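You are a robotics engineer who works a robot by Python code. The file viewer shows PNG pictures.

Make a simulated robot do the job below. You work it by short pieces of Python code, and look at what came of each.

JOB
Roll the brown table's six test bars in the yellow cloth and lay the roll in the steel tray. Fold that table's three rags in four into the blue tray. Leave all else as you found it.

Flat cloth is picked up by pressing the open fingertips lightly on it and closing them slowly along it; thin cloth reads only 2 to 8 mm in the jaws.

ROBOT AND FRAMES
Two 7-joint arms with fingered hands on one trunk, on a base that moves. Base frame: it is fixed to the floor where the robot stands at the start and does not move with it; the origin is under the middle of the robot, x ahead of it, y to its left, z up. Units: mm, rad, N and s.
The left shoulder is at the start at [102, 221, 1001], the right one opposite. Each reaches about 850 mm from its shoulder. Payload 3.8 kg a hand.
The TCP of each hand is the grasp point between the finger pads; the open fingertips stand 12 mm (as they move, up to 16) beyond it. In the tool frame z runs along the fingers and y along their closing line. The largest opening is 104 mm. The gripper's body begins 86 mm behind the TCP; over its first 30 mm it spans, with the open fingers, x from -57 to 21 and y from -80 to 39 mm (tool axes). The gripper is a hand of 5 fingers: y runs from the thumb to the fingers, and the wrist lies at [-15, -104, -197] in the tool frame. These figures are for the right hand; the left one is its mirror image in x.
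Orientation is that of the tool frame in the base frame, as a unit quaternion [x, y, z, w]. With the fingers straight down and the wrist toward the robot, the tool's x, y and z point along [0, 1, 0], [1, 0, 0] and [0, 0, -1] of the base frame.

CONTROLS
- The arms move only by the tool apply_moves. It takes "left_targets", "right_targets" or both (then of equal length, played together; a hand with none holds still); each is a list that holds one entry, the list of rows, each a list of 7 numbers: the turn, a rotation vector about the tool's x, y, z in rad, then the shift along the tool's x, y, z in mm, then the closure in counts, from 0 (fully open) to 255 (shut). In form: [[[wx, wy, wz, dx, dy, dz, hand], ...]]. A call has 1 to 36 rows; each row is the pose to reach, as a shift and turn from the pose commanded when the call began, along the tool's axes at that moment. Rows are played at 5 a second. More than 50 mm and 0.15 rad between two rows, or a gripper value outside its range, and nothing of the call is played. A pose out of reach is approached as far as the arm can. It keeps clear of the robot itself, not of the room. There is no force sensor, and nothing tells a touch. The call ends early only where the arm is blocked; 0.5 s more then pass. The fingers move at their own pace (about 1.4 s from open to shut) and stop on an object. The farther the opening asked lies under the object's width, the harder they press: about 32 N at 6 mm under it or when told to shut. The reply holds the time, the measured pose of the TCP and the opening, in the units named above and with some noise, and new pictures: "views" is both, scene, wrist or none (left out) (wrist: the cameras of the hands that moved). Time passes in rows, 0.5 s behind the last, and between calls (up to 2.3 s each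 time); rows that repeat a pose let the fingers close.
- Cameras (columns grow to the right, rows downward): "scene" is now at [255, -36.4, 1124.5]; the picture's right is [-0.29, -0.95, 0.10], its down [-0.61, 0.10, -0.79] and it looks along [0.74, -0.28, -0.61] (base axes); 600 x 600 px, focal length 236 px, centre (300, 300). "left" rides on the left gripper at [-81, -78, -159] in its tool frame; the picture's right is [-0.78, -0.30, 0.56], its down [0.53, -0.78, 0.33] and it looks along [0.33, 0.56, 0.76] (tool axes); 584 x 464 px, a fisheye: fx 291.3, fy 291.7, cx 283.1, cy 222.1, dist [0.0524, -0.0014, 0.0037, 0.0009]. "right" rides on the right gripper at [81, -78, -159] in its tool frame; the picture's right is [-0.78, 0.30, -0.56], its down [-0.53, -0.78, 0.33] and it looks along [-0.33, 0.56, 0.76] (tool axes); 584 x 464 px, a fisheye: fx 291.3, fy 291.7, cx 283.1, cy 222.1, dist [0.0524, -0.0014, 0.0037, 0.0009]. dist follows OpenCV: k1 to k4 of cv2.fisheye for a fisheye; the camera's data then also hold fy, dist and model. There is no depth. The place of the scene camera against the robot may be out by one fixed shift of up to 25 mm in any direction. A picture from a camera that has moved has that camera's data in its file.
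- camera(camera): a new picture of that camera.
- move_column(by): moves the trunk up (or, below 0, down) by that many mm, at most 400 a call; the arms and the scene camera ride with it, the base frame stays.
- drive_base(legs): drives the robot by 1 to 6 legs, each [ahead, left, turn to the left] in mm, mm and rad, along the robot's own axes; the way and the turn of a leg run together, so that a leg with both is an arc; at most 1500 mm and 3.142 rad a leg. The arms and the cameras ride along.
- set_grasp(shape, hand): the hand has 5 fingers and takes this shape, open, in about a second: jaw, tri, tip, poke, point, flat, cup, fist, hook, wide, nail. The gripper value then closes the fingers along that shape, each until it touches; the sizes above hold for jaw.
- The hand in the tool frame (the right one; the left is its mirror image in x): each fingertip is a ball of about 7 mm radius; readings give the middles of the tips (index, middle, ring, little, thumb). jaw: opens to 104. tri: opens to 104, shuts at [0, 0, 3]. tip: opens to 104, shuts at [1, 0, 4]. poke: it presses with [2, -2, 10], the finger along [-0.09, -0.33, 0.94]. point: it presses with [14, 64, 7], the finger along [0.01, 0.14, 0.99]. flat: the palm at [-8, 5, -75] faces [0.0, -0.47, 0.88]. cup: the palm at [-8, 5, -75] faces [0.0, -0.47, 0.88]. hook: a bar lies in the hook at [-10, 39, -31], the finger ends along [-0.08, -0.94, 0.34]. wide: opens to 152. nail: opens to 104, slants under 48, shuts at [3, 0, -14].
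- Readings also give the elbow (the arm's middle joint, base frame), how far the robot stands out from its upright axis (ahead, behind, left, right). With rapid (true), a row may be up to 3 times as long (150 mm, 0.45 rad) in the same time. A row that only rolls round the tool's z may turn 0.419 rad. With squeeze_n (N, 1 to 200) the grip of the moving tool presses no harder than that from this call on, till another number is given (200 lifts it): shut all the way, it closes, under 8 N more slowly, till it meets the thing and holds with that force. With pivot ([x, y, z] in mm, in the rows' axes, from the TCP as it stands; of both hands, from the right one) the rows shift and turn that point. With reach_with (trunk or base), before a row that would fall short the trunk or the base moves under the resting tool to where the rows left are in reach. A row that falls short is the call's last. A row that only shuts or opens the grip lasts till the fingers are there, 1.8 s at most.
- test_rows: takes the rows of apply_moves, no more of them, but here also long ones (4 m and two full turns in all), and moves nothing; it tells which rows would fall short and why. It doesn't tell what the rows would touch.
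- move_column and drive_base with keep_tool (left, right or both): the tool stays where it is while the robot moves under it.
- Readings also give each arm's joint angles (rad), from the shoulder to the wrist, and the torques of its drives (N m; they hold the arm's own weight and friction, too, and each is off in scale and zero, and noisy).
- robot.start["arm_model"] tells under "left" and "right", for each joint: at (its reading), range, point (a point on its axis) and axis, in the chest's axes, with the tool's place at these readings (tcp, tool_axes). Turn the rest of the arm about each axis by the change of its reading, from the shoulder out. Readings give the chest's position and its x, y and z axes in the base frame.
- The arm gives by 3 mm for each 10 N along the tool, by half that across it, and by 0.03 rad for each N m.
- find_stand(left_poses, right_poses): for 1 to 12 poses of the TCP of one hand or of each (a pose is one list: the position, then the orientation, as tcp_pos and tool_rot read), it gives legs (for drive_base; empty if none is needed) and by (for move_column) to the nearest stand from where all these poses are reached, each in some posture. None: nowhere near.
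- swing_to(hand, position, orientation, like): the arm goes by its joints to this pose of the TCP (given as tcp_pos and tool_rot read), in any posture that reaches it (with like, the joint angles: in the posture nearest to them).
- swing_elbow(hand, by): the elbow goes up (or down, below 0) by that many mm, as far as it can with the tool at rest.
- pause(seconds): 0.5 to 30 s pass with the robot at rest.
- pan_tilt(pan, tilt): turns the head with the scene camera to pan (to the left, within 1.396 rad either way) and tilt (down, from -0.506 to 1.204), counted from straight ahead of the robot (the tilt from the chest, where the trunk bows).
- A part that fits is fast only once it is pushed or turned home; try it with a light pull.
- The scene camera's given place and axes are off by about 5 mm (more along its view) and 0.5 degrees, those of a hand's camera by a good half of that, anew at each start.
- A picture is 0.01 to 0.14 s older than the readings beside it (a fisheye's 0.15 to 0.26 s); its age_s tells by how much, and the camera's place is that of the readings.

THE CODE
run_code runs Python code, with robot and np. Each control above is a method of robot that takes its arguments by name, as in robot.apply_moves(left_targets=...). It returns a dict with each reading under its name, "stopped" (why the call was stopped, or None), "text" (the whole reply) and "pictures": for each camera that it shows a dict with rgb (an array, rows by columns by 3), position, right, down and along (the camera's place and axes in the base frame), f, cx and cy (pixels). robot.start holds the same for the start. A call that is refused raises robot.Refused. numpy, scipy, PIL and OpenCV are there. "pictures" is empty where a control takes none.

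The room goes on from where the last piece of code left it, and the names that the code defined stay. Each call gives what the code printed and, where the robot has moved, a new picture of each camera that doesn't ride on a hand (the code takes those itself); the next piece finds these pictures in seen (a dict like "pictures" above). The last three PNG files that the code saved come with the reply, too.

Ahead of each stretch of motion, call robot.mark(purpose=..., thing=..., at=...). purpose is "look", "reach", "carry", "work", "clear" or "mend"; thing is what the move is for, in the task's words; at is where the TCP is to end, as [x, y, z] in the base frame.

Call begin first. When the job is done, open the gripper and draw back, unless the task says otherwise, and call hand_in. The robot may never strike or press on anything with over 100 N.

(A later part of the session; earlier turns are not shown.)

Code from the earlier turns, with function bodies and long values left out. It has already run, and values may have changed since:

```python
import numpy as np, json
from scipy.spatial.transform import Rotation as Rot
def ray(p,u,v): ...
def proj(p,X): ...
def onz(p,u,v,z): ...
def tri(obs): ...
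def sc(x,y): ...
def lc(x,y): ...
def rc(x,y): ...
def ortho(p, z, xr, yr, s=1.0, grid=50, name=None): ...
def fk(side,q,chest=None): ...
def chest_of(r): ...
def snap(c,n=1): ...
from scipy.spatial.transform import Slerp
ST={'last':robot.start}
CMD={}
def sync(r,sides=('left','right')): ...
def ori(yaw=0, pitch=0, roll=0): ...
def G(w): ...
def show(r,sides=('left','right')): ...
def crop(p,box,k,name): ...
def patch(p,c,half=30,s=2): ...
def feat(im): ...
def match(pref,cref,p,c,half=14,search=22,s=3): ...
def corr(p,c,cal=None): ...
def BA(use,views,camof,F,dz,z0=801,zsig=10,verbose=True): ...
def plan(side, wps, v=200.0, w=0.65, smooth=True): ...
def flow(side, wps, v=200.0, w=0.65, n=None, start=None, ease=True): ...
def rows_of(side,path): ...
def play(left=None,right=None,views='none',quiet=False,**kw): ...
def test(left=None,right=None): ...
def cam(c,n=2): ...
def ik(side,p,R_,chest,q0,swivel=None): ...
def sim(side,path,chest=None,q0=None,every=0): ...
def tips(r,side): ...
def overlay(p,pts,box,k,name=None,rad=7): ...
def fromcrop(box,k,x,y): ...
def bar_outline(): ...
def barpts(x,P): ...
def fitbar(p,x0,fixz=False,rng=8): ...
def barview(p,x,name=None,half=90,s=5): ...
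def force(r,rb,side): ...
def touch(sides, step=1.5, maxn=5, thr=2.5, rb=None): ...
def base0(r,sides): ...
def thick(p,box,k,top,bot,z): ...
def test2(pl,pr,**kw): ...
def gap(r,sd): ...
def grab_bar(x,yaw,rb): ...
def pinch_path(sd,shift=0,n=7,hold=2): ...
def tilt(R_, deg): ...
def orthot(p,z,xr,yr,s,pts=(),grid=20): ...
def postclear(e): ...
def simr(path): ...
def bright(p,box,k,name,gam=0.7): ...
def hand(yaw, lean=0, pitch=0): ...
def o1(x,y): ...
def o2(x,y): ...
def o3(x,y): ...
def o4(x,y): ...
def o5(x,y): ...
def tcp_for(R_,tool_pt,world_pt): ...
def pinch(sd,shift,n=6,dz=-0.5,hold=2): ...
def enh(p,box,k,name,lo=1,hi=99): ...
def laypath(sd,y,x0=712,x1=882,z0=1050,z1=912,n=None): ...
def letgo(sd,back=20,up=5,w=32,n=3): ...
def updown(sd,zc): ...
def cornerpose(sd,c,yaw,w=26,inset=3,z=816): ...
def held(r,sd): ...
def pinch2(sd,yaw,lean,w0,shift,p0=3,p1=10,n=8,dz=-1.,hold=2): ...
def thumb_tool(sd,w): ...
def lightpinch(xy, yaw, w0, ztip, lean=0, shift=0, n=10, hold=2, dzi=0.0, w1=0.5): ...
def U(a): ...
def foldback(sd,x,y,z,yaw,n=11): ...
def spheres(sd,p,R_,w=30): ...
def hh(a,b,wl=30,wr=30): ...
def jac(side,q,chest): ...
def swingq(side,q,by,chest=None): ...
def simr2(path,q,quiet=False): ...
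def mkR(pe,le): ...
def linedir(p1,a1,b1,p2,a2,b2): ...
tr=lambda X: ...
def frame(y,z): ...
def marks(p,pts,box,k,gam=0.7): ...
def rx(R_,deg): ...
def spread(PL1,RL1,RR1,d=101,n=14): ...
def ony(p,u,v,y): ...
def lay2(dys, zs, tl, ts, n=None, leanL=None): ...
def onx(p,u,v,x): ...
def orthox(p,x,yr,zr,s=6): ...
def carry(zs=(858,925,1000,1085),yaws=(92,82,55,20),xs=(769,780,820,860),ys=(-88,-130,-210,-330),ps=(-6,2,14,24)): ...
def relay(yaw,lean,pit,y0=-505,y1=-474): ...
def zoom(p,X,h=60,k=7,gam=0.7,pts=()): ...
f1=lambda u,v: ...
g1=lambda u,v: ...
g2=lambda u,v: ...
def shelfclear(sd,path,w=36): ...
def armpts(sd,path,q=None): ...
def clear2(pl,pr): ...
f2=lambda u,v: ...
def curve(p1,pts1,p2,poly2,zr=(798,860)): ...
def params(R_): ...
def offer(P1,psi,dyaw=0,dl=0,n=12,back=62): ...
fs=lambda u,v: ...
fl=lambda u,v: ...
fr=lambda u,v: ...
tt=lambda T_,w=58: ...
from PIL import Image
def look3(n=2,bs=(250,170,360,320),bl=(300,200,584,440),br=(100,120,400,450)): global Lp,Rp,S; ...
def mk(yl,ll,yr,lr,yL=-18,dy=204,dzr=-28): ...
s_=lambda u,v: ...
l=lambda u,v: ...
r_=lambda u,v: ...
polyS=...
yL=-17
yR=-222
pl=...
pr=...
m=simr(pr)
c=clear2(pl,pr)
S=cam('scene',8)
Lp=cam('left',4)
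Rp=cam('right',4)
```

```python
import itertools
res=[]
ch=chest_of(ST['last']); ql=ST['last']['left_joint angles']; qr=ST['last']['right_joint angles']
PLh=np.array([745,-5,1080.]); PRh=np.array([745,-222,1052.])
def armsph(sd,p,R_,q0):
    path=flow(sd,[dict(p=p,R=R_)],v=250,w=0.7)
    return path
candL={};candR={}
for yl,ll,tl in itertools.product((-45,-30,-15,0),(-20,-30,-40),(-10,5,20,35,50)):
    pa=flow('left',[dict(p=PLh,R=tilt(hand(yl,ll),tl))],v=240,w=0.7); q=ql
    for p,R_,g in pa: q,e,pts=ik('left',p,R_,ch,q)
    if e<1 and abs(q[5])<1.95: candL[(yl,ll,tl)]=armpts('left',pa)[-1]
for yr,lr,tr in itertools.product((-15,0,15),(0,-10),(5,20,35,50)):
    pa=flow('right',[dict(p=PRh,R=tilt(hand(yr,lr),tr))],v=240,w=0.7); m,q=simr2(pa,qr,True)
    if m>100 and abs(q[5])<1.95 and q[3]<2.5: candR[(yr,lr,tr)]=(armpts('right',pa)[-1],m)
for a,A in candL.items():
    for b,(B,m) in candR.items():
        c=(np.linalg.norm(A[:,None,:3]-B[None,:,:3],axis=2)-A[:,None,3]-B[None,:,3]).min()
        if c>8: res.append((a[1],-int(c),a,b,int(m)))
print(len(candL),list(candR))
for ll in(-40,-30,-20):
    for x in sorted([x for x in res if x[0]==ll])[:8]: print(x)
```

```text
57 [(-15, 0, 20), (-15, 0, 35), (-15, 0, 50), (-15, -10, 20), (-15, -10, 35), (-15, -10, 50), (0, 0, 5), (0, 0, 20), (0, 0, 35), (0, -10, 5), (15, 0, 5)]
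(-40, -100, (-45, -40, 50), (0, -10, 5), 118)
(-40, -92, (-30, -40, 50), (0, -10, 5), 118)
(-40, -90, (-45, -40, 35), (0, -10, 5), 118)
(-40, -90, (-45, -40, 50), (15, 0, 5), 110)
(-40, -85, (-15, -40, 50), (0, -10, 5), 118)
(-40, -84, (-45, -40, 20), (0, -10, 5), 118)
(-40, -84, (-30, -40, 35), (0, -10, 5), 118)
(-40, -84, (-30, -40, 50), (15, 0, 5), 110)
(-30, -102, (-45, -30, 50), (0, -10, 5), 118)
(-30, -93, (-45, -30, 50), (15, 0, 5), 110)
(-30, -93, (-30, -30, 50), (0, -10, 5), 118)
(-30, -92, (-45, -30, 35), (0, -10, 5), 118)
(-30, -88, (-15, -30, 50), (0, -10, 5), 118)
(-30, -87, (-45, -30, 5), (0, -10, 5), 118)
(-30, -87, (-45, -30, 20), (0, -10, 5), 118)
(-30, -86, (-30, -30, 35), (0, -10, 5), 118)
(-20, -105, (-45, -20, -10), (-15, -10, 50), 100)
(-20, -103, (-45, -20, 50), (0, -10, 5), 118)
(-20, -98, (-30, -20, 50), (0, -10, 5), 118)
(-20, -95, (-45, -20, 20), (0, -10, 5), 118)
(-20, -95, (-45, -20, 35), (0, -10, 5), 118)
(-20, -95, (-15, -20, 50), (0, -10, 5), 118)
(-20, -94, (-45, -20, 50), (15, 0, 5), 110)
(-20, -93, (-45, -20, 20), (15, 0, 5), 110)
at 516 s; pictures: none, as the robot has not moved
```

```python
for a,b in [((-30,-40,25),(-2,0,15)),((-20,-40,25),(-2,0,10)),((-30,-40,35),(-2,0,10)),((-20,-45,20),(0,-5,8)),((-15,-45,25),(0,0,10))]:
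    RLa=tilt(hand(a[0],a[1]),a[2]); RRa=tilt(hand(b[0],b[1]),b[2])
    sl=Slerp([0,1],Rot.concatenate([CMD['left'][1],RLa])); sr=Slerp([0,1],Rot.concatenate([CMD['right'][1],RRa]))
    pl=flow('left',[dict(p=[835,-12,985],R=sl(0.35),t=0.8),dict(p=[765,-6,1058],R=RLa,t=1.0)],v=140,n=10)
    pr=flow('right',[dict(p=[828,-222,957],R=sr(0.8),t=0.8),dict(p=[765,-222,1032],R=RRa,t=1.0)],v=140,n=len(pl))
    print(a,b); sim('left',pl); simr(pr); print(clear2(pl,pr),shelfclear('left',pl,2),shelfclear('right',pr,2))
```

```text
(-30, -40, 25) (-2, 0, 15)
left end elbow [ 413.99  235.07 1086.65] wrist [ 562.87  -53.62 1141.04] q [1.01, 0.63, -1.23, 2.15, -0.18, -1.38, 0.44] worst 0.1 min-y elbow [ 430.03  210.78 1077.27]
post clearance of the elbow centre 134 at [ 492.03 -488.37 1006.38] end elbow [ 502.   -483.32 1011.87] q [0.59, 0.51, -0.6, 2.24, 0.04, -1.76, 0.9] err 0.0
([15, 13, 13, 17, 22, 27, 35, 35, 31, 29], -548) 37 69
(-20, -40, 25) (-2, 0, 10)
left end elbow [ 431.54  211.89 1080.46] wrist [ 572.41  -78.61 1145.49] q [1.01, 0.53, -1.23, 2.08, -0.22, -1.55, 0.52] worst 0.1 min-y elbow [ 430.09  209.54 1075.99]
post clearance of the elbow centre 138 at [ 484.76 -484.23  999.33] end elbow [ 512.21 -475.6  1017.17] q [0.63, 0.49, -0.57, 2.19, 0.13, -1.82, 0.88] err 0.0
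([13, 10, 12, 17, 21, 26, 33, 26, 21, 19], -544) 37 65
(-30, -40, 35) (-2, 0, 10)
left end elbow [ 392.1   230.81 1058.3 ] wrist [ 551.52  -53.62 1104.68] q [0.86, 0.63, -1.21, 2.14, -0.48, -1.3, 0.51] worst 0.1 min-y elbow [ 428.05  210.38 1074.36]
post clearance of the elbow centre 138 at [ 484.76 -484.23  999.33] end elbow [ 512.21 -475.6  1017.17] q [0.63, 0.49, -0.57, 2.19, 0.13, -1.82, 0.88] err 0.0
([15, 16, 22, 32, 42, 52, 51, 50, 50, 51], -544) 38 65
(-20, -45, 20) (0, -5, 8)
left end elbow [ 445.84  203.49 1091.04] wrist [ 580.05  -91.36 1150.34] q [1.08, 0.49, -1.28, 2.04, -0.17, -1.63, 0.47] worst 0.1 min-y elbow [ 445.84  203.49 1091.04]
post clearance of the elbow centre 127 at [ 500.14 -495.11 1015.98] end elbow [ 508.3  -492.1  1021.38] q [0.62, 0.54, -0.52, 2.2, 0.27, -1.74, 0.9] err 0.0
([15, 15, 19, 26, 31, 34, 41, 33, 27, 24], -555) 37 64
(-15, -45, 25) (0, 0, 10)
left end elbow [ 444.93  190.71 1076.28] wrist [ 579.94 -103.43 1137.24] q [1.02, 0.45, -1.27, 2.01, -0.31, -1.67, 0.53] worst 0.1 min-y elbow [ 444.93  190.71 1076.28]
post clearance of the elbow centre 135 at [ 489.93 -486.85 1004.15] end elbow [ 512.32 -480.92 1019.59] q [0.64, 0.51, -0.57, 2.19, 0.16, -1.79, 0.86] err 0.0
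([12, 7, 7, 11, 16, 21, 23, 14, 8, 7], -546) 37 65
at 516 s; pictures: none, as the robot has not moved
```

```python
def liftpaths(a,b,xl=770,sL=0.3,sR=0.85):
    RLa=tilt(hand(a[0],a[1]),a[2]); RRa=tilt(hand(b[0],b[1]),b[2])
    sl=Slerp([0,1],Rot.concatenate([CMD['left'][1],RLa])); sr=Slerp([0,1],Rot.concatenate([CMD['right'][1],RRa]))
    pl=flow('left',[dict(p=[838,-10,988],R=sl(sL),t=0.8),dict(p=[xl,-4,1060],R=RLa,t=1.1)],v=140,n=11)
    pr=flow('right',[dict(p=[830,-222,960],R=sr(sR),t=0.8),dict(p=[xl,-222,1032],R=RRa,t=1.1)],v=140,n=len(pl))
    return pl,pr
out=[]
for a in [(-10,-40,15),(-5,-40,20),(-12,-35,12),(-15,-40,10),(0,-40,25),(-15,-40,20)]:
    for b in [(0,-10,0),(10,0,0),(5,-8,0),(15,0,-5),(0,-12,-8)]:
        pl,pr=liftpaths(a,b); m,q=simr2(pr,qr,True); c=clear2(pl,pr)
        q2=ql
        for p,R_,g in pl: q2,e,pts=ik('left',p,R_,ch,q2)
        print(a,b,'post',int(m),'q6',round(q2[5],2),round(q[5],2),'clr',min(c[0]),c[0][-1],'shelf',shelfclear('right',pr,2))
```

```text
(-10, -40, 15) (0, -10, 0) post 129 q6 -1.75 -1.75 clr 20 27 shelf 55
(-10, -40, 15) (10, 0, 0) post 129 q6 -1.75 -1.78 clr 4 4 shelf 51
(-10, -40, 15) (5, -8, 0) post 123 q6 -1.75 -1.72 clr 20 24 shelf 54
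(-10, -40, 15) (15, 0, -5) post 127 q6 -1.75 -1.77 clr 19 19 shelf 45
(-10, -40, 15) (0, -12, -8) post 135 q6 -1.75 -1.82 clr 22 51 shelf 47
(-5, -40, 20) (0, -10, 0) post 129 q6 -1.79 -1.75 clr 19 26 shelf 55
(-5, -40, 20) (10, 0, 0) post 129 q6 -1.79 -1.78 clr 2 2 shelf 51
(-5, -40, 20) (5, -8, 0) post 123 q6 -1.79 -1.72 clr 19 22 shelf 54
(-5, -40, 20) (15, 0, -5) post 127 q6 -1.79 -1.77 clr 18 18 shelf 45
(-5, -40, 20) (0, -12, -8) post 135 q6 -1.79 -1.82 clr 21 48 shelf 47
(-12, -35, 12) (0, -10, 0) post 129 q6 -1.69 -1.75 clr 21 33 shelf 55
(-12, -35, 12) (10, 0, 0) post 129 q6 -1.69 -1.78 clr 13 13 shelf 51
(-12, -35, 12) (5, -8, 0) post 123 q6 -1.69 -1.72 clr 21 31 shelf 54
(-12, -35, 12) (15, 0, -5) post 127 q6 -1.69 -1.77 clr 21 26 shelf 45
(-12, -35, 12) (0, -12, -8) post 135 q6 -1.69 -1.82 clr 23 55 shelf 47
(-15, -40, 10) (0, -10, 0) post 129 q6 -1.7 -1.75 clr 21 29 shelf 55
(-15, -40, 10) (10, 0, 0) post 129 q6 -1.7 -1.78 clr 8 8 shelf 51
(-15, -40, 10) (5, -8, 0) post 123 q6 -1.7 -1.72 clr 21 27 shelf 54
(-15, -40, 10) (15, 0, -5) post 127 q6 -1.7 -1.77 clr 21 21 shelf 45
(-15, -40, 10) (0, -12, -8) post 135 q6 -1.7 -1.82 clr 23 52 shelf 47
(0, -40, 25) (0, -10, 0) post 129 q6 -1.83 -1.75 clr 18 26 shelf 55
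(0, -40, 25) (10, 0, 0) post 129 q6 -1.83 -1.78 clr 2 2 shelf 51
(0, -40, 25) (5, -8, 0) post 123 q6 -1.83 -1.72 clr 19 22 shelf 54
(0, -40, 25) (15, 0, -5) post 127 q6 -1.83 -1.77 clr 18 18 shelf 45
(0, -40, 25) (0, -12, -8) post 135 q6 -1.83 -1.82 clr 20 35 shelf 47
(-15, -40, 20) (0, -10, 0) post 129 q6 -1.65 -1.75 clr 21 49 shelf 55
(-15, -40, 20) (10, 0, 0) post 129 q6 -1.65 -1.78 clr 19 26 shelf 51
(-15, -40, 20) (5, -8, 0) post 123 q6 -1.65 -1.72 clr 21 46 shelf 54
(-15, -40, 20) (15, 0, -5) post 127 q6 -1.65 -1.77 clr 21 41 shelf 45
(-15, -40, 20) (0, -12, -8) post 135 q6 -1.65 -1.82 clr 23 73 shelf 47
at 516 s; pictures: none, as the robot has not moved
```

```python
RLa=tilt(hand(-10,-40),15); RRa=tilt(hand(2,-10),0)
sl=Slerp([0,1],Rot.concatenate([CMD['left'][1],RLa])); sr=Slerp([0,1],Rot.concatenate([CMD['right'][1],RRa]))
pl=flow('left',[dict(p=[836,-14,988],R=sl(0.3),t=0.8),dict(p=[760,-11,1062],R=RLa,t=1.1)],v=140,n=11)
pr=flow('right',[dict(p=[828,-222,960],R=sr(0.85),t=0.8),dict(p=[760,-222,1030],R=RRa,t=1.1)],v=140,n=len(pl))
print(len(pl),len(pr),[int(np.linalg.norm(a[0]-b[0])) for a,b in zip(pl,pr)]); sim('left',pl); m=simr(pr); c=clear2(pl,pr); print(c,shelfclear('left',pl,2),shelfclear('right',pr,2))
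if test2(pl,pr) and m>110 and min(c[0])>10 and len(pl)==len(pr):
    robot.mark(purpose='mend',thing='cream rag',at=[760,-11,1062])
    r=play(left=pl,right=pr); print(held(r,'left'),held(r,'right'))
    S=cam('scene',1);Lp=cam('left',1);Rp=cam('right',1)
    crop(S,(180,200,380,370),5,'a.png'); Image.fromarray(Lp['rgb']).resize((1168,928),Image.LANCZOS).save('b.png');Image.fromarray(Rp['rgb']).resize((1168,928),Image.LANCZOS).save('c.png')
```

```text
11 11 [207, 208, 209, 209, 210, 210, 211, 211, 212, 212, 213]
left end elbow [ 468.48  185.93 1109.36] wrist [ 599.72 -106.4  1185.4 ] q [1.17, 0.41, -1.25, 1.97, 0.03, -1.79, 0.57] worst 0.0 min-y elbow [ 468.48  185.93 1109.36]
post clearance of the elbow centre 123 at [ 511.7  -499.04 1028.15] end elbow [ 512.62 -498.99 1028.98] q [0.64, 0.57, -0.46, 2.15, 0.5, -1.74, 0.91] err 0.0
([19, 24, 32, 42, 48, 44, 41, 41, 40, 30, 21], -559) 35 56
11 every row is in reach
t 518.5 stopped None base [253.9, -176.8, 0.202] chest [244.2, -179.0, 1230.0] out [550.0, 360.0, 370.0, 450.0]
  left [ 760.5  -11.1 1061.9] err [ 0.5 -0.1 -0.1] [-0.005, 0.001, -0.003] w 11.0 elbow [469.1, 188.1, 1112.9] q [1.176, 0.421, -1.264, 1.97, 0.035, -1.784, 0.586]
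  right [ 760.9 -222.7 1028.3] err [ 0.9 -0.7 -1.7] [-0.002, -0.003, 0.005] w 0.0 elbow [512.1, -501.1, 1029.9] q [0.637, 0.576, -0.464, 2.147, 0.494, -1.733, 0.915]
15.5 10.5
at 519 s; pictures: scene, a.png, b.png, c.png
```

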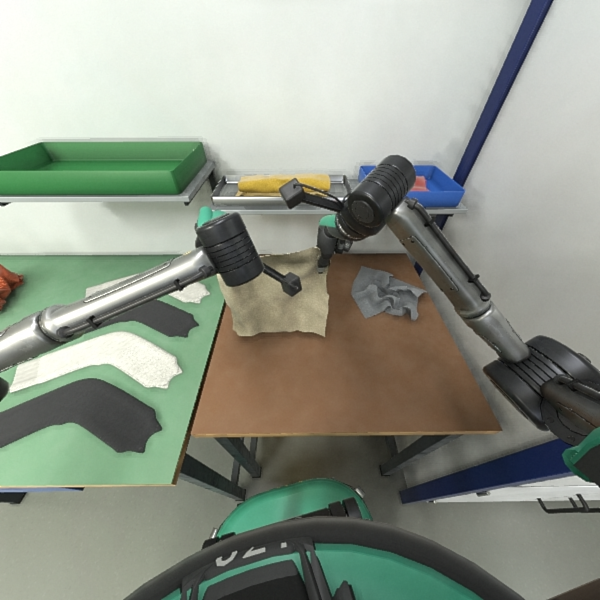

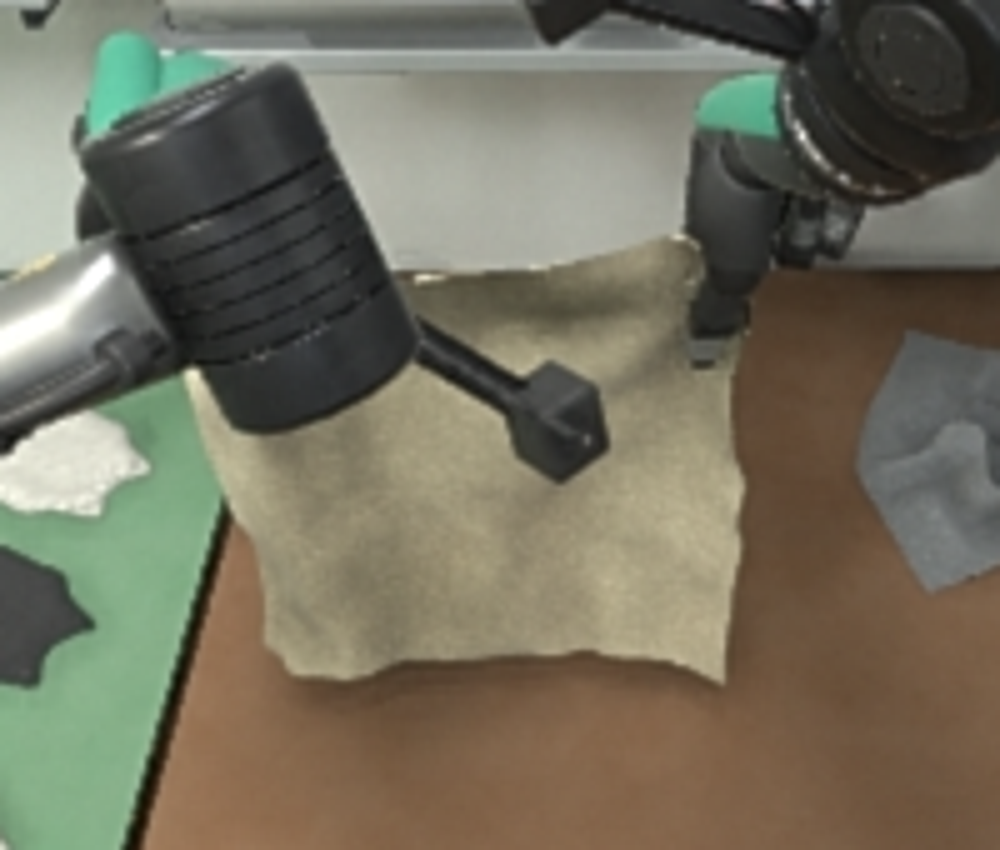

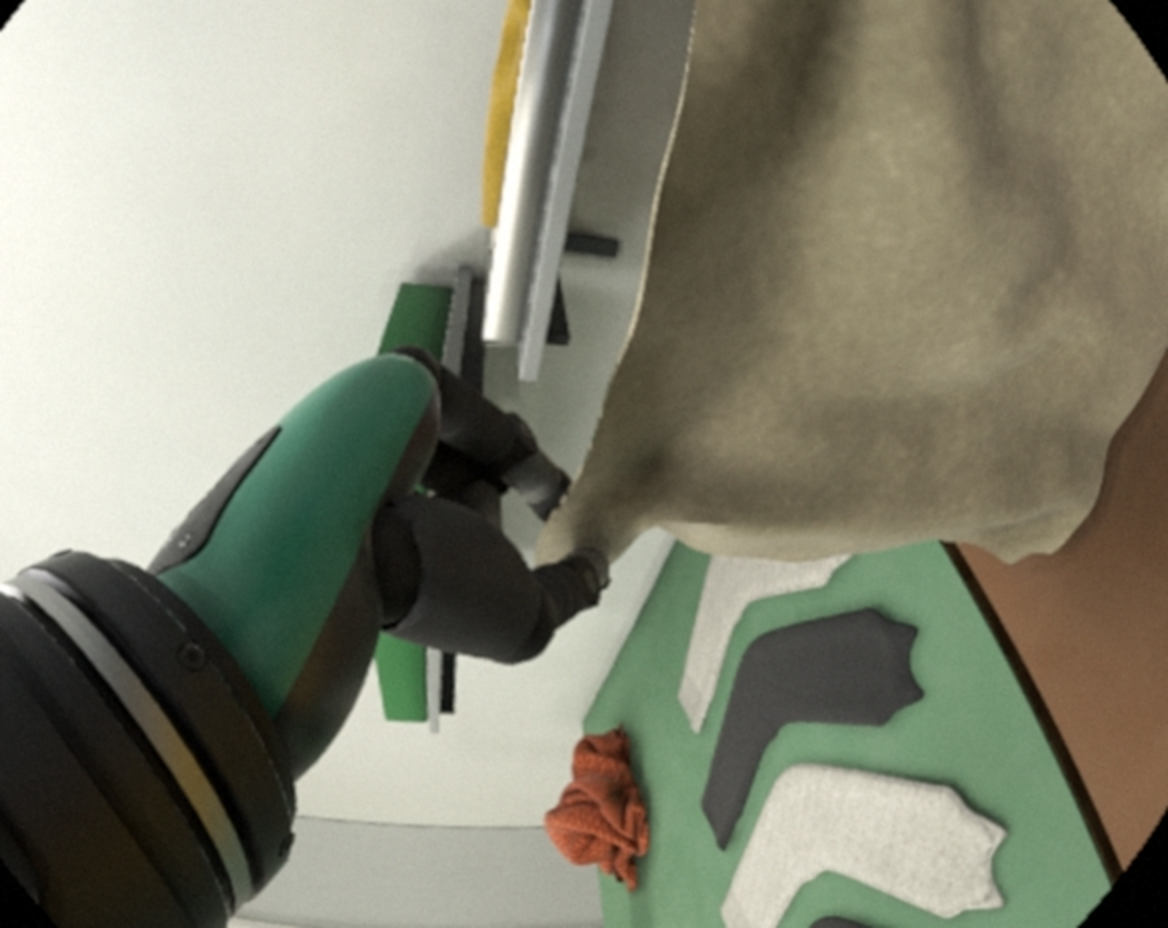

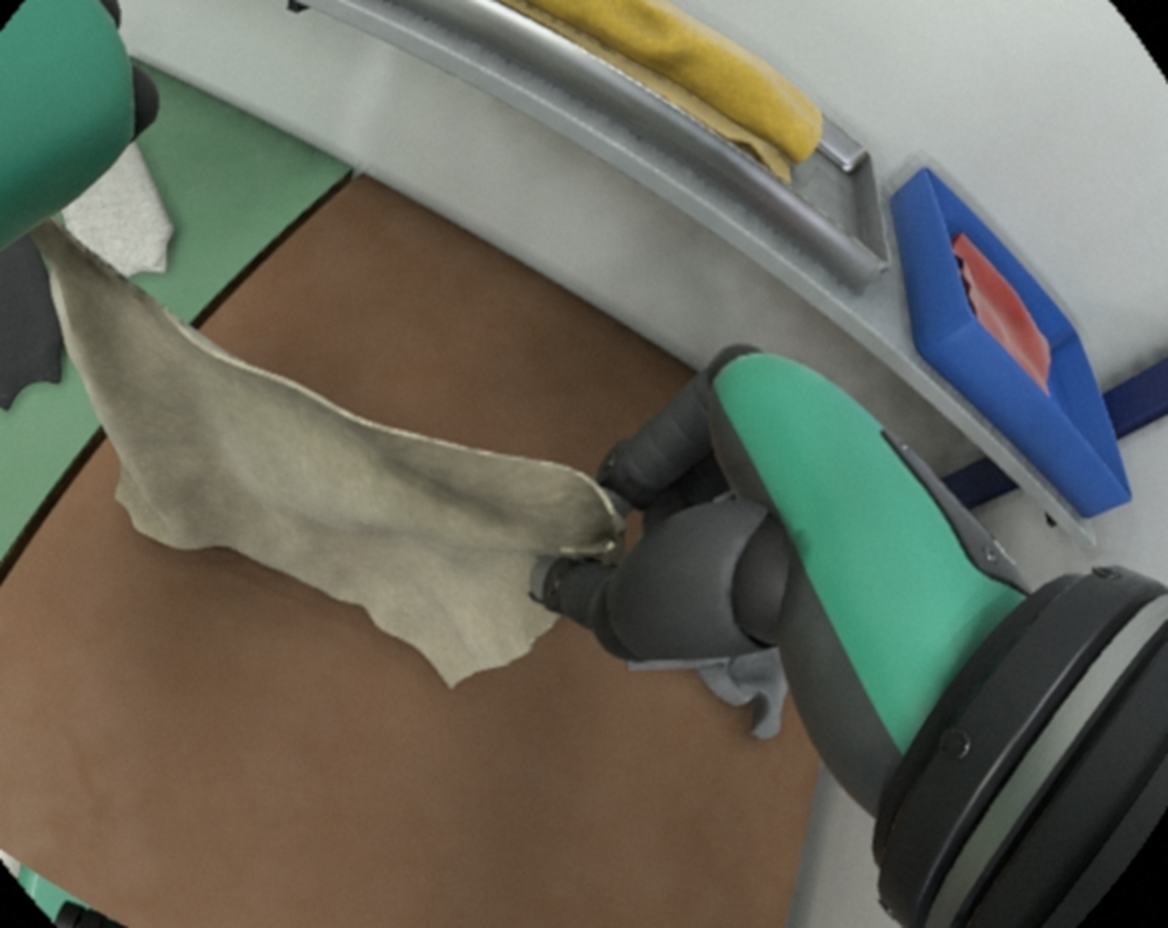

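```python
S=cam('scene',6);Lp=cam('left',4);Rp=cam('right',4)
enh(S,(205,235,345,350),8,'a.png',0.5,99.8); enh(Lp,(260,170,584,320),4,'b.png',0.5,99.8); enh(Rp,(0,90,320,360),4,'c.png',0.5,99.8)
print(Lp['position'],Rp['position'])
```

```text
[ 637.34 -159.71 1099.9 ] [ 683.82 -172.08 1199.28]
at 522 s; pictures: a.png, b.png, c.png
```

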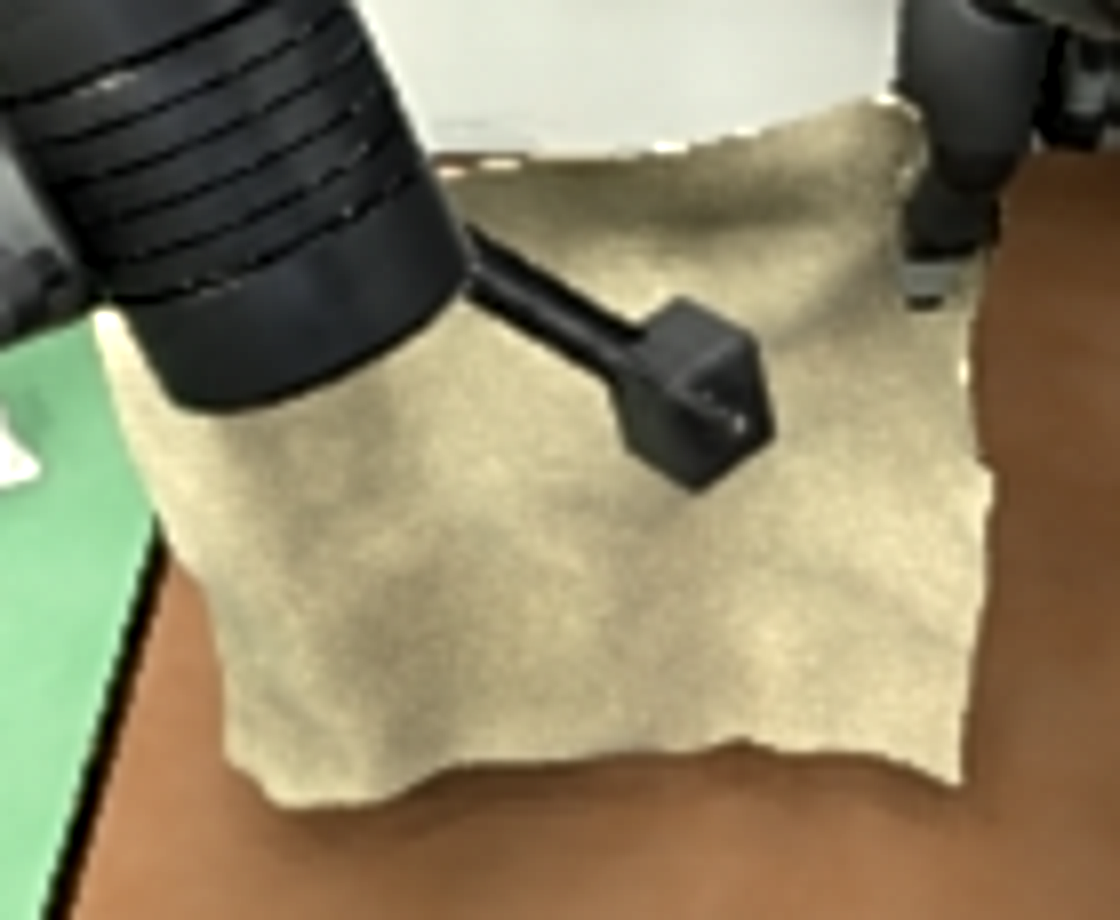

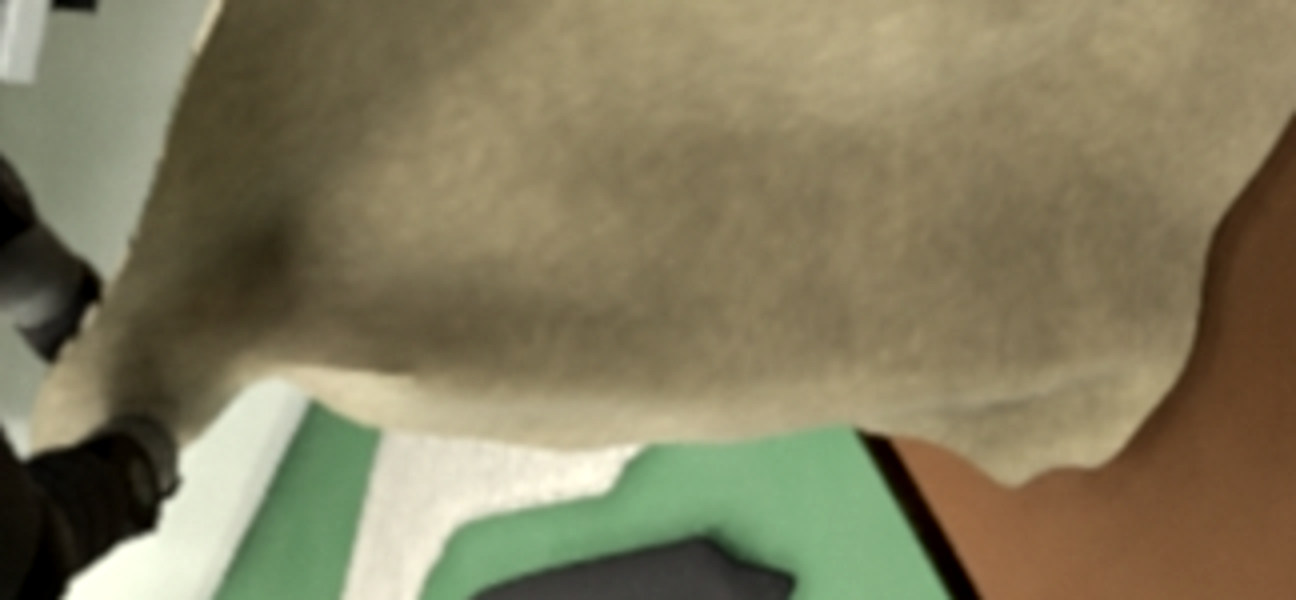

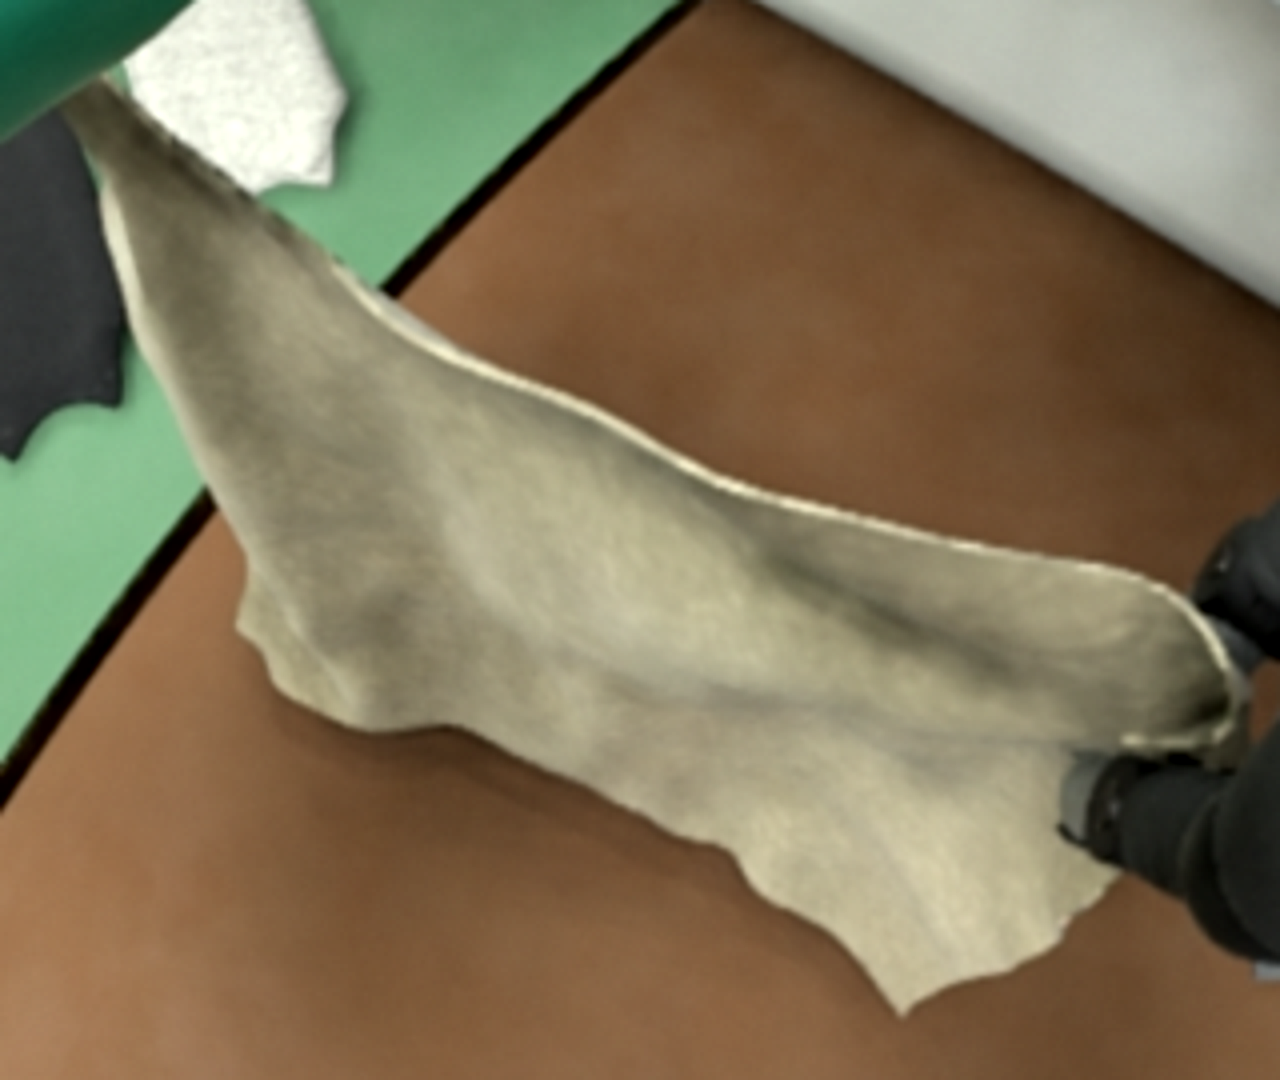

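```python
s_=lambda u,v:(205+u/8-0.5,235+v/8-0.5); l=lambda u,v:(260+u/4-0.5,170+v/4-0.5); r_=lambda u,v:(u/4-0.5,90+v/4-0.5)
print('c3',tri([(S,*s_(960,785)),(Rp,*r_(903,1016))]))
print('kink',tri([(S,*s_(748,740)),(Rp,*r_(728,852))]))
print('notch',tri([(S,*s_(450,768)),(Lp,*l(1215,235)),(Rp,*r_(445,724))]))
print('c4?',tri([(S,*s_(228,752)),(Lp,*l(1015,488)),(Rp,*r_(236,626))]))
print('b',tri([(S,*s_(280,806)),(Lp,*l(1105,468)),(Rp,*r_(280,692))]))
polyS=[s_(*a) for a in [(70,220),(95,320),(115,400),(140,470),(170,545),(203,585),(222,670),(228,752)]]
print(curve(Lp,[l(*a) for a in [(380,428),(480,440),(600,448),(740,440),(850,428),(930,440)]],S,polyS,zr=(820,1070)))
print('c2',tri([(S,*s_(905,190)),(Rp,*r_(1125,740))]),tips(ST['last'],'right')[[0,4]])
```

```text
c3 (array([ 738.11, -247.4 ,  832.4 ]), [0.1, 0.1])
kink (array([ 760.68, -177.81,  827.43]), [1.5, 1.5])
notch (array([751.84, -80.7 , 826.55]), [0.8, 1.5, 1.7])
c4? (array([736.64, -16.91, 855.58]), [0.1, 0.6, 0.7])
b (array([730.7 , -30.69, 835.88]), [0.5, 1.4, 1.2])
[[ 761.27   -9.19 1008.75]
 [ 759.4    -8.58  988.25]
 [ 756.58   -9.91  962.75]
 [ 757.08  -11.59  927.25]
 [ 755.68  -16.81  899.  ]
 [ 752.18  -16.36  873.75]]
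c2 (array([ 752.76, -216.26, 1056.3 ]), [1.4, 1.4]) [[ 765.22 -219.95 1024.29]
 [ 754.81 -222.99 1024.82]]
at 522 s; pictures: none, as the robot has not moved
```

```python
def lay3(aL,aR,bL,bR):
    RLa=tilt(hand(*aL[:2]),aL[2]); RRa=tilt(hand(*aR[:2]),aR[2])
    sl=Slerp([0,1],Rot.concatenate([CMD['left'][1],RLa])); sr=Slerp([0,1],Rot.concatenate([CMD['right'][1],RRa]))
    W=[([738,8,1056],0.25,0.1,0.5),([742,10,1025],0.4,0.2,0.4),([800,-2,996],0.65,0.45,0.55),([858,-13,950],0.85,0.75,0.6),([912,-20,892],1,1,0.75)]
    off=[[0,-211,-30],[0,-211,-30],[-5,-211,-28],[-10,-211,-26],[-15,-211,-22]]
    pl=flow('left',[dict(p=w[0],R=sl(w[1]),t=w[3]) for w in W],v=140,n=15)
    pr=flow('right',[dict(p=np.add(w[0],o),R=sr(w[2]),t=w[3]) for w,o in zip(W,off)],v=140,n=15)
    fl=flow('left',[dict(p=[850,-20,885]),dict(p=[795,-20,855],R=tilt(hand(*bL[:2]),bL[2])),dict(p=[762,-20,826])],v=110,n=10,start=pl[-1])
    fr=flow('right',[dict(p=[862,-231,872]),dict(p=[820,-231,850],R=tilt(hand(*bR[:2]),bR[2])),dict(p=[792,-231,829])],v=110,n=10,start=pr[-1])
    return pl,pr,fl,fr
for c in [((-22,-30,32),(0,-8,18),(-22,-25,18),(0,-5,22)),((-25,-30,35),(-3,-10,20),(-25,-25,20),(-5,-8,25)),((-30,-25,35),(-5,-10,22),(-30,-20,20),(-8,-10,28))]:
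    pl,pr,fl,fr=lay3(*c); print(c,len(pl),len(pr)); sim('left',pl); sim('left',pl+fl); simr(pr+fr); print(clear2(pl+fl,pr+fr),shelfclear('left',pl+fl,2),shelfclear('right',pr+fr,2),hh(fl[-1],fr[-1],2,2))
    sp=spheres('left',fl[-1][0],fl[-1][1],2); print('low',np.sort(sp[:,2]-sp[:,3])[:6], sp[-1])
```

```text
((-22, -30, 32), (0, -8, 18), (-22, -25, 18), (0, -5, 22)) 15 15
left end elbow [ 463.69  141.16 1064.86] wrist [708.19 -60.27 974.85] q [1.02, 0.27, -1.43, 1.21, -0.46, -0.89, 1.04] worst 0.0 min-y elbow [ 463.69  141.16 1064.86]
left end elbow [ 400.44  211.98 1047.66] wrist [587.85 -45.57 963.98] q [0.87, 0.56, -1.48, 1.74, -0.23, -1.08, 0.92] worst 0.0 min-y elbow [ 463.69  141.16 1064.86]
post clearance of the elbow centre 105 at [ 414.51 -518.63  979.88] end elbow [ 414.51 -518.63  979.88] q [0.21, 0.58, -0.67, 1.9, -0.33, -1.0, 1.2] err 0.0
([26, 31, 36, 39, 42, 44, 45, 46, 46, 47, 47, 47, 48, 48, 49, 51, 53, 56, 52, 44, 30, 18, 18, 23, 28], -578) 52 52 (28, 64, 64, 814, 816)
low [814.08 817.35 818.95 822.81 823.81 825.04] [ 598.36 -125.42  895.15   30.  ]
((-25, -30, 35), (-3, -10, 20), (-25, -25, 20), (-5, -8, 25)) 15 15
left end elbow [ 460.07  145.8  1062.71] wrist [702.56 -53.47 962.96] q [1.01, 0.29, -1.46, 1.22, -0.56, -0.86, 1.1] worst 0.0 min-y elbow [ 460.07  145.8  1062.71]
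left end elbow [ 397.46  217.41 1050.12] wrist [582.04 -39.1  957.41] q [0.87, 0.59, -1.5, 1.74, -0.29, -1.03, 0.94] worst 0.0 min-y elbow [ 460.07  145.8  1062.71]
post clearance of the elbow centre 111 at [ 483.87 -511.1  1012.37] end elbow [ 398.62 -513.87  972.43] q [0.15, 0.55, -0.64, 1.89, -0.45, -0.96, 1.33] err 0.0
([27, 34, 39, 43, 47, 49, 52, 54, 55, 56, 57, 57, 58, 58, 59, 61, 64, 67, 63, 55, 41, 29, 29, 33, 38], -573) 55 56 (39, 64, 64, 814, 816)
low [813.94 817.58 818.35 821.75 822.75 825.25] [ 591.03 -118.24  887.58   30.  ]
((-30, -25, 35), (-5, -10, 22), (-30, -20, 20), (-8, -10, 28)) 15 15
left end elbow [ 450.75  163.11 1061.89] wrist [703.18 -28.2  971.69] q [0.99, 0.35, -1.4, 1.27, -0.52, -0.7, 1.03] worst 0.0 min-y elbow [ 450.75  163.11 1061.89]
left end elbow [ 388.65  232.19 1057.54] wrist [586.79 -14.01 964.87] q [0.88, 0.65, -1.47, 1.77, -0.2, -0.87, 0.87] worst 0.0 min-y elbow [ 450.75  163.11 1061.89]
post clearance of the elbow centre 110 at [ 481.62 -511.64 1011.06] end elbow [ 388.18 -512.11  968.87] q [0.11, 0.54, -0.63, 1.88, -0.57, -0.91, 1.44] err 0.0
([29, 36, 43, 47, 52, 56, 59, 63, 64, 66, 67, 66, 66, 66, 66, 69, 72, 76, 70, 57, 45, 35, 35, 39, 43], -572) 53 59 (43, 64, 64, 814, 816)
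low [813.98 817.41 818.89 822.79 823.79 825.31] [584.25 -96.43 898.37  30.  ]
at 522 s; pictures: none, as the robot has not moved
```

```python
pl,pr,fl,fr=lay3((-20,-32,32),(-3,-10,20),(-25,-25,20),(-5,-8,25))
m=simr(pr); c=clear2(pl,pr); print(c)
if test2(pl,pr) and m>105 and min(c[0])>10 and len(pl)==len(pr):
    robot.mark(purpose='work',thing='cream rag',at=[897,-231,870])
    r=play(left=pl,right=pr); print(held(r,'left'),held(r,'right'))
    S=cam('scene',4);Lp=cam('left',2);Rp=cam('right',2)
    ortho(S,802,(640,950),(-320,80),3,50,'a.png'); Image.fromarray(Lp['rgb']).resize((1168,928),Image.LANCZOS).save('b.png'); ortho(Rp,802,(640,950),(-320,80),3,50,'c.png')
```

```text
post clearance of the elbow centre 111 at [ 483.87 -511.1  1012.37] end elbow [ 481.14 -488.43  999.01] q [0.49, 0.52, -0.62, 1.62, -0.03, -0.91, 1.06] err 0.0
([26, 30, 34, 37, 39, 40, 41, 42, 42, 41, 41, 41, 41, 41, 41], -571)
15 every row is in reach
t 525.3 stopped None base [253.9, -176.8, 0.202] chest [244.2, -178.8, 1229.5] out [690.0, 360.0, 330.0, 430.0]
  left [912.4 -19.2 891.3] err [ 0.4  0.8 -0.7] [0.004, 0.003, 0.004] w 11.0 elbow [468.0, 132.0, 1063.9] q [1.028, 0.234, -1.443, 1.182, -0.463, -0.951, 1.051]
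  right [ 897.1 -232.1  868.7] err [ 0.1 -1.1 -1.3] [-0.002, -0.004, 0.002] w 0.0 elbow [479.9, -488.1, 997.9] q [0.487, 0.515, -0.614, 1.621, -0.044, -0.908, 1.059]
15.5 10.5
at 525 s; pictures: scene, a.png, b.png, c.png
```

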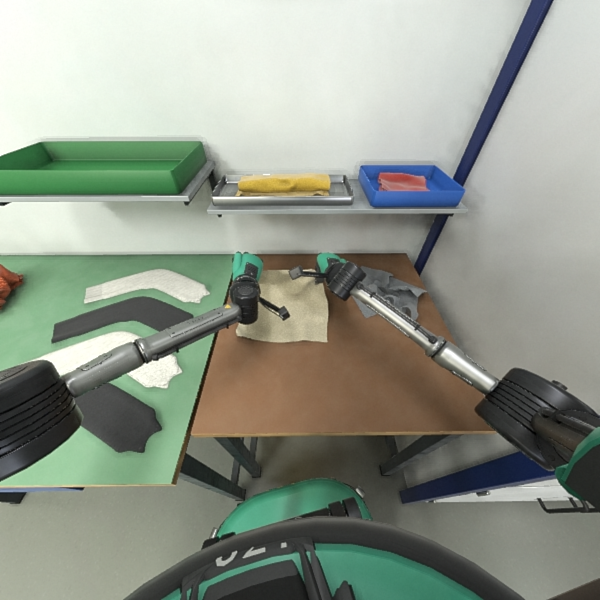

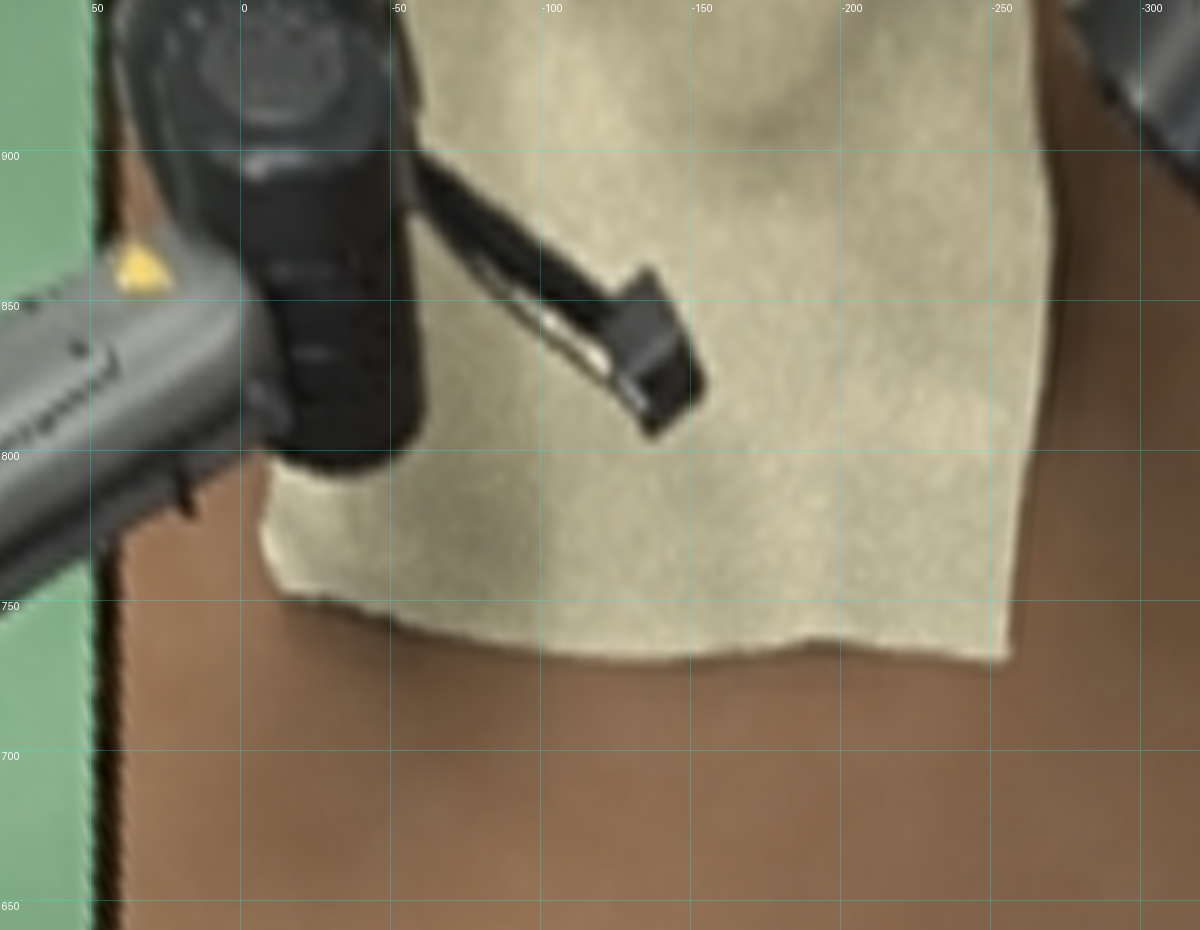

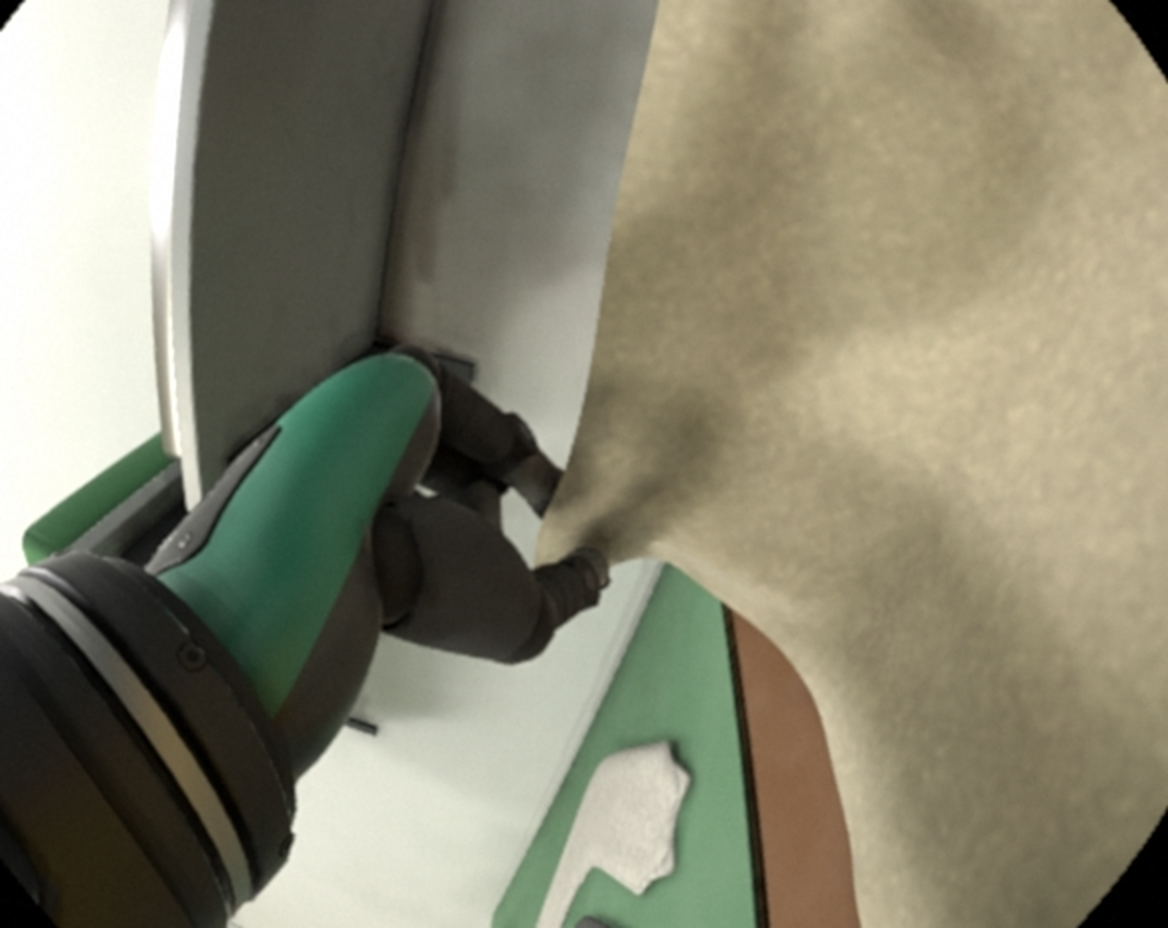

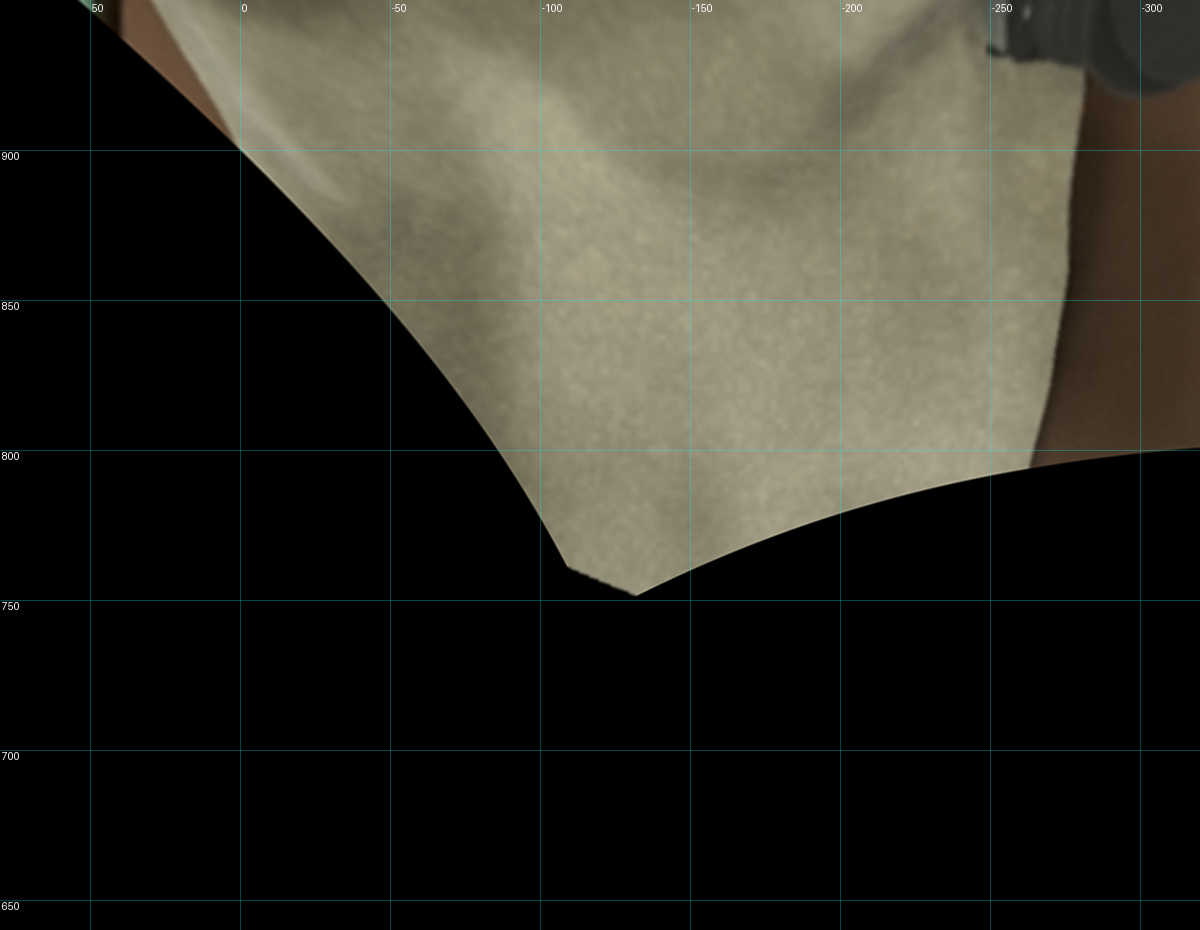

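```python
bL=(-25,-25,20);bR=(-5,-8,25)
fl=flow('left',[dict(p=[852,-21,886]),dict(p=[797,-22,855],R=tilt(hand(*bL[:2]),bL[2])),dict(p=[757,-23,827],t=0.6)],v=110,n=10)
fr=flow('right',[dict(p=[860,-233,869],t=0.55),dict(p=[818,-235,850],R=tilt(hand(*bR[:2]),bR[2]),t=0.57),dict(p=[784,-236,830],t=0.6)],v=110,n=10)
print([int(np.linalg.norm(a[0]-b[0])) for a,b in zip(fl,fr)]); m=simr(fr); c=clear2(fl,fr); print(c)
if test2(fl,fr) and m>100 and min(c[0])>10 and len(fl)==len(fr):
    robot.mark(purpose='work',thing='cream rag',at=[784,-236,830])
    r=play(left=fl,right=fr); print(held(r,'left'),held(r,'right'))
    S=cam('scene',4);Lp=cam('left',2);Rp=cam('right',2)
    ortho(S,804,(640,950),(-320,80),3,50,'a.png'); Image.fromarray(Lp['rgb']).resize((1168,928),Image.LANCZOS).save('b.png'); Image.fromarray(Rp['rgb']).resize((1168,928),Image.LANCZOS).save('c.png')
```

```text
[212, 212, 212, 213, 213, 213, 214, 214, 214, 214]
post clearance of the elbow centre 110 at [ 397.62 -517.42  973.53] end elbow [ 391.04 -519.28  972.74] q [0.11, 0.57, -0.62, 1.93, -0.46, -0.96, 1.32] err 0.2
([44, 47, 51, 51, 43, 33, 30, 33, 36, 37], -579)
10 every row is in reach
t 527.8 stopped None base [253.9, -176.7, 0.202] chest [244.1, -178.9, 1230.2] out [540.0, 360.0, 420.0, 440.0]
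  left [757.9 -22.7 826.9] err [ 0.9  0.3 -0.1] [0.0, 0.006, -0.001] w 11.0 elbow [398.0, 217.1, 1050.0] q [0.874, 0.585, -1.511, 1.759, -0.297, -1.052, 0.941]
  right [ 784.6 -236.7  828. ] err [ 0.6 -0.7 -2. ] [0.0, -0.0, -0.003] w 0.0 elbow [391.1, -519.0, 973.1] q [0.11, 0.564, -0.62, 1.92, -0.463, -0.951, 1.325]
15.5 11.9
at 528 s; pictures: scene, a.png, b.png, c.png
```

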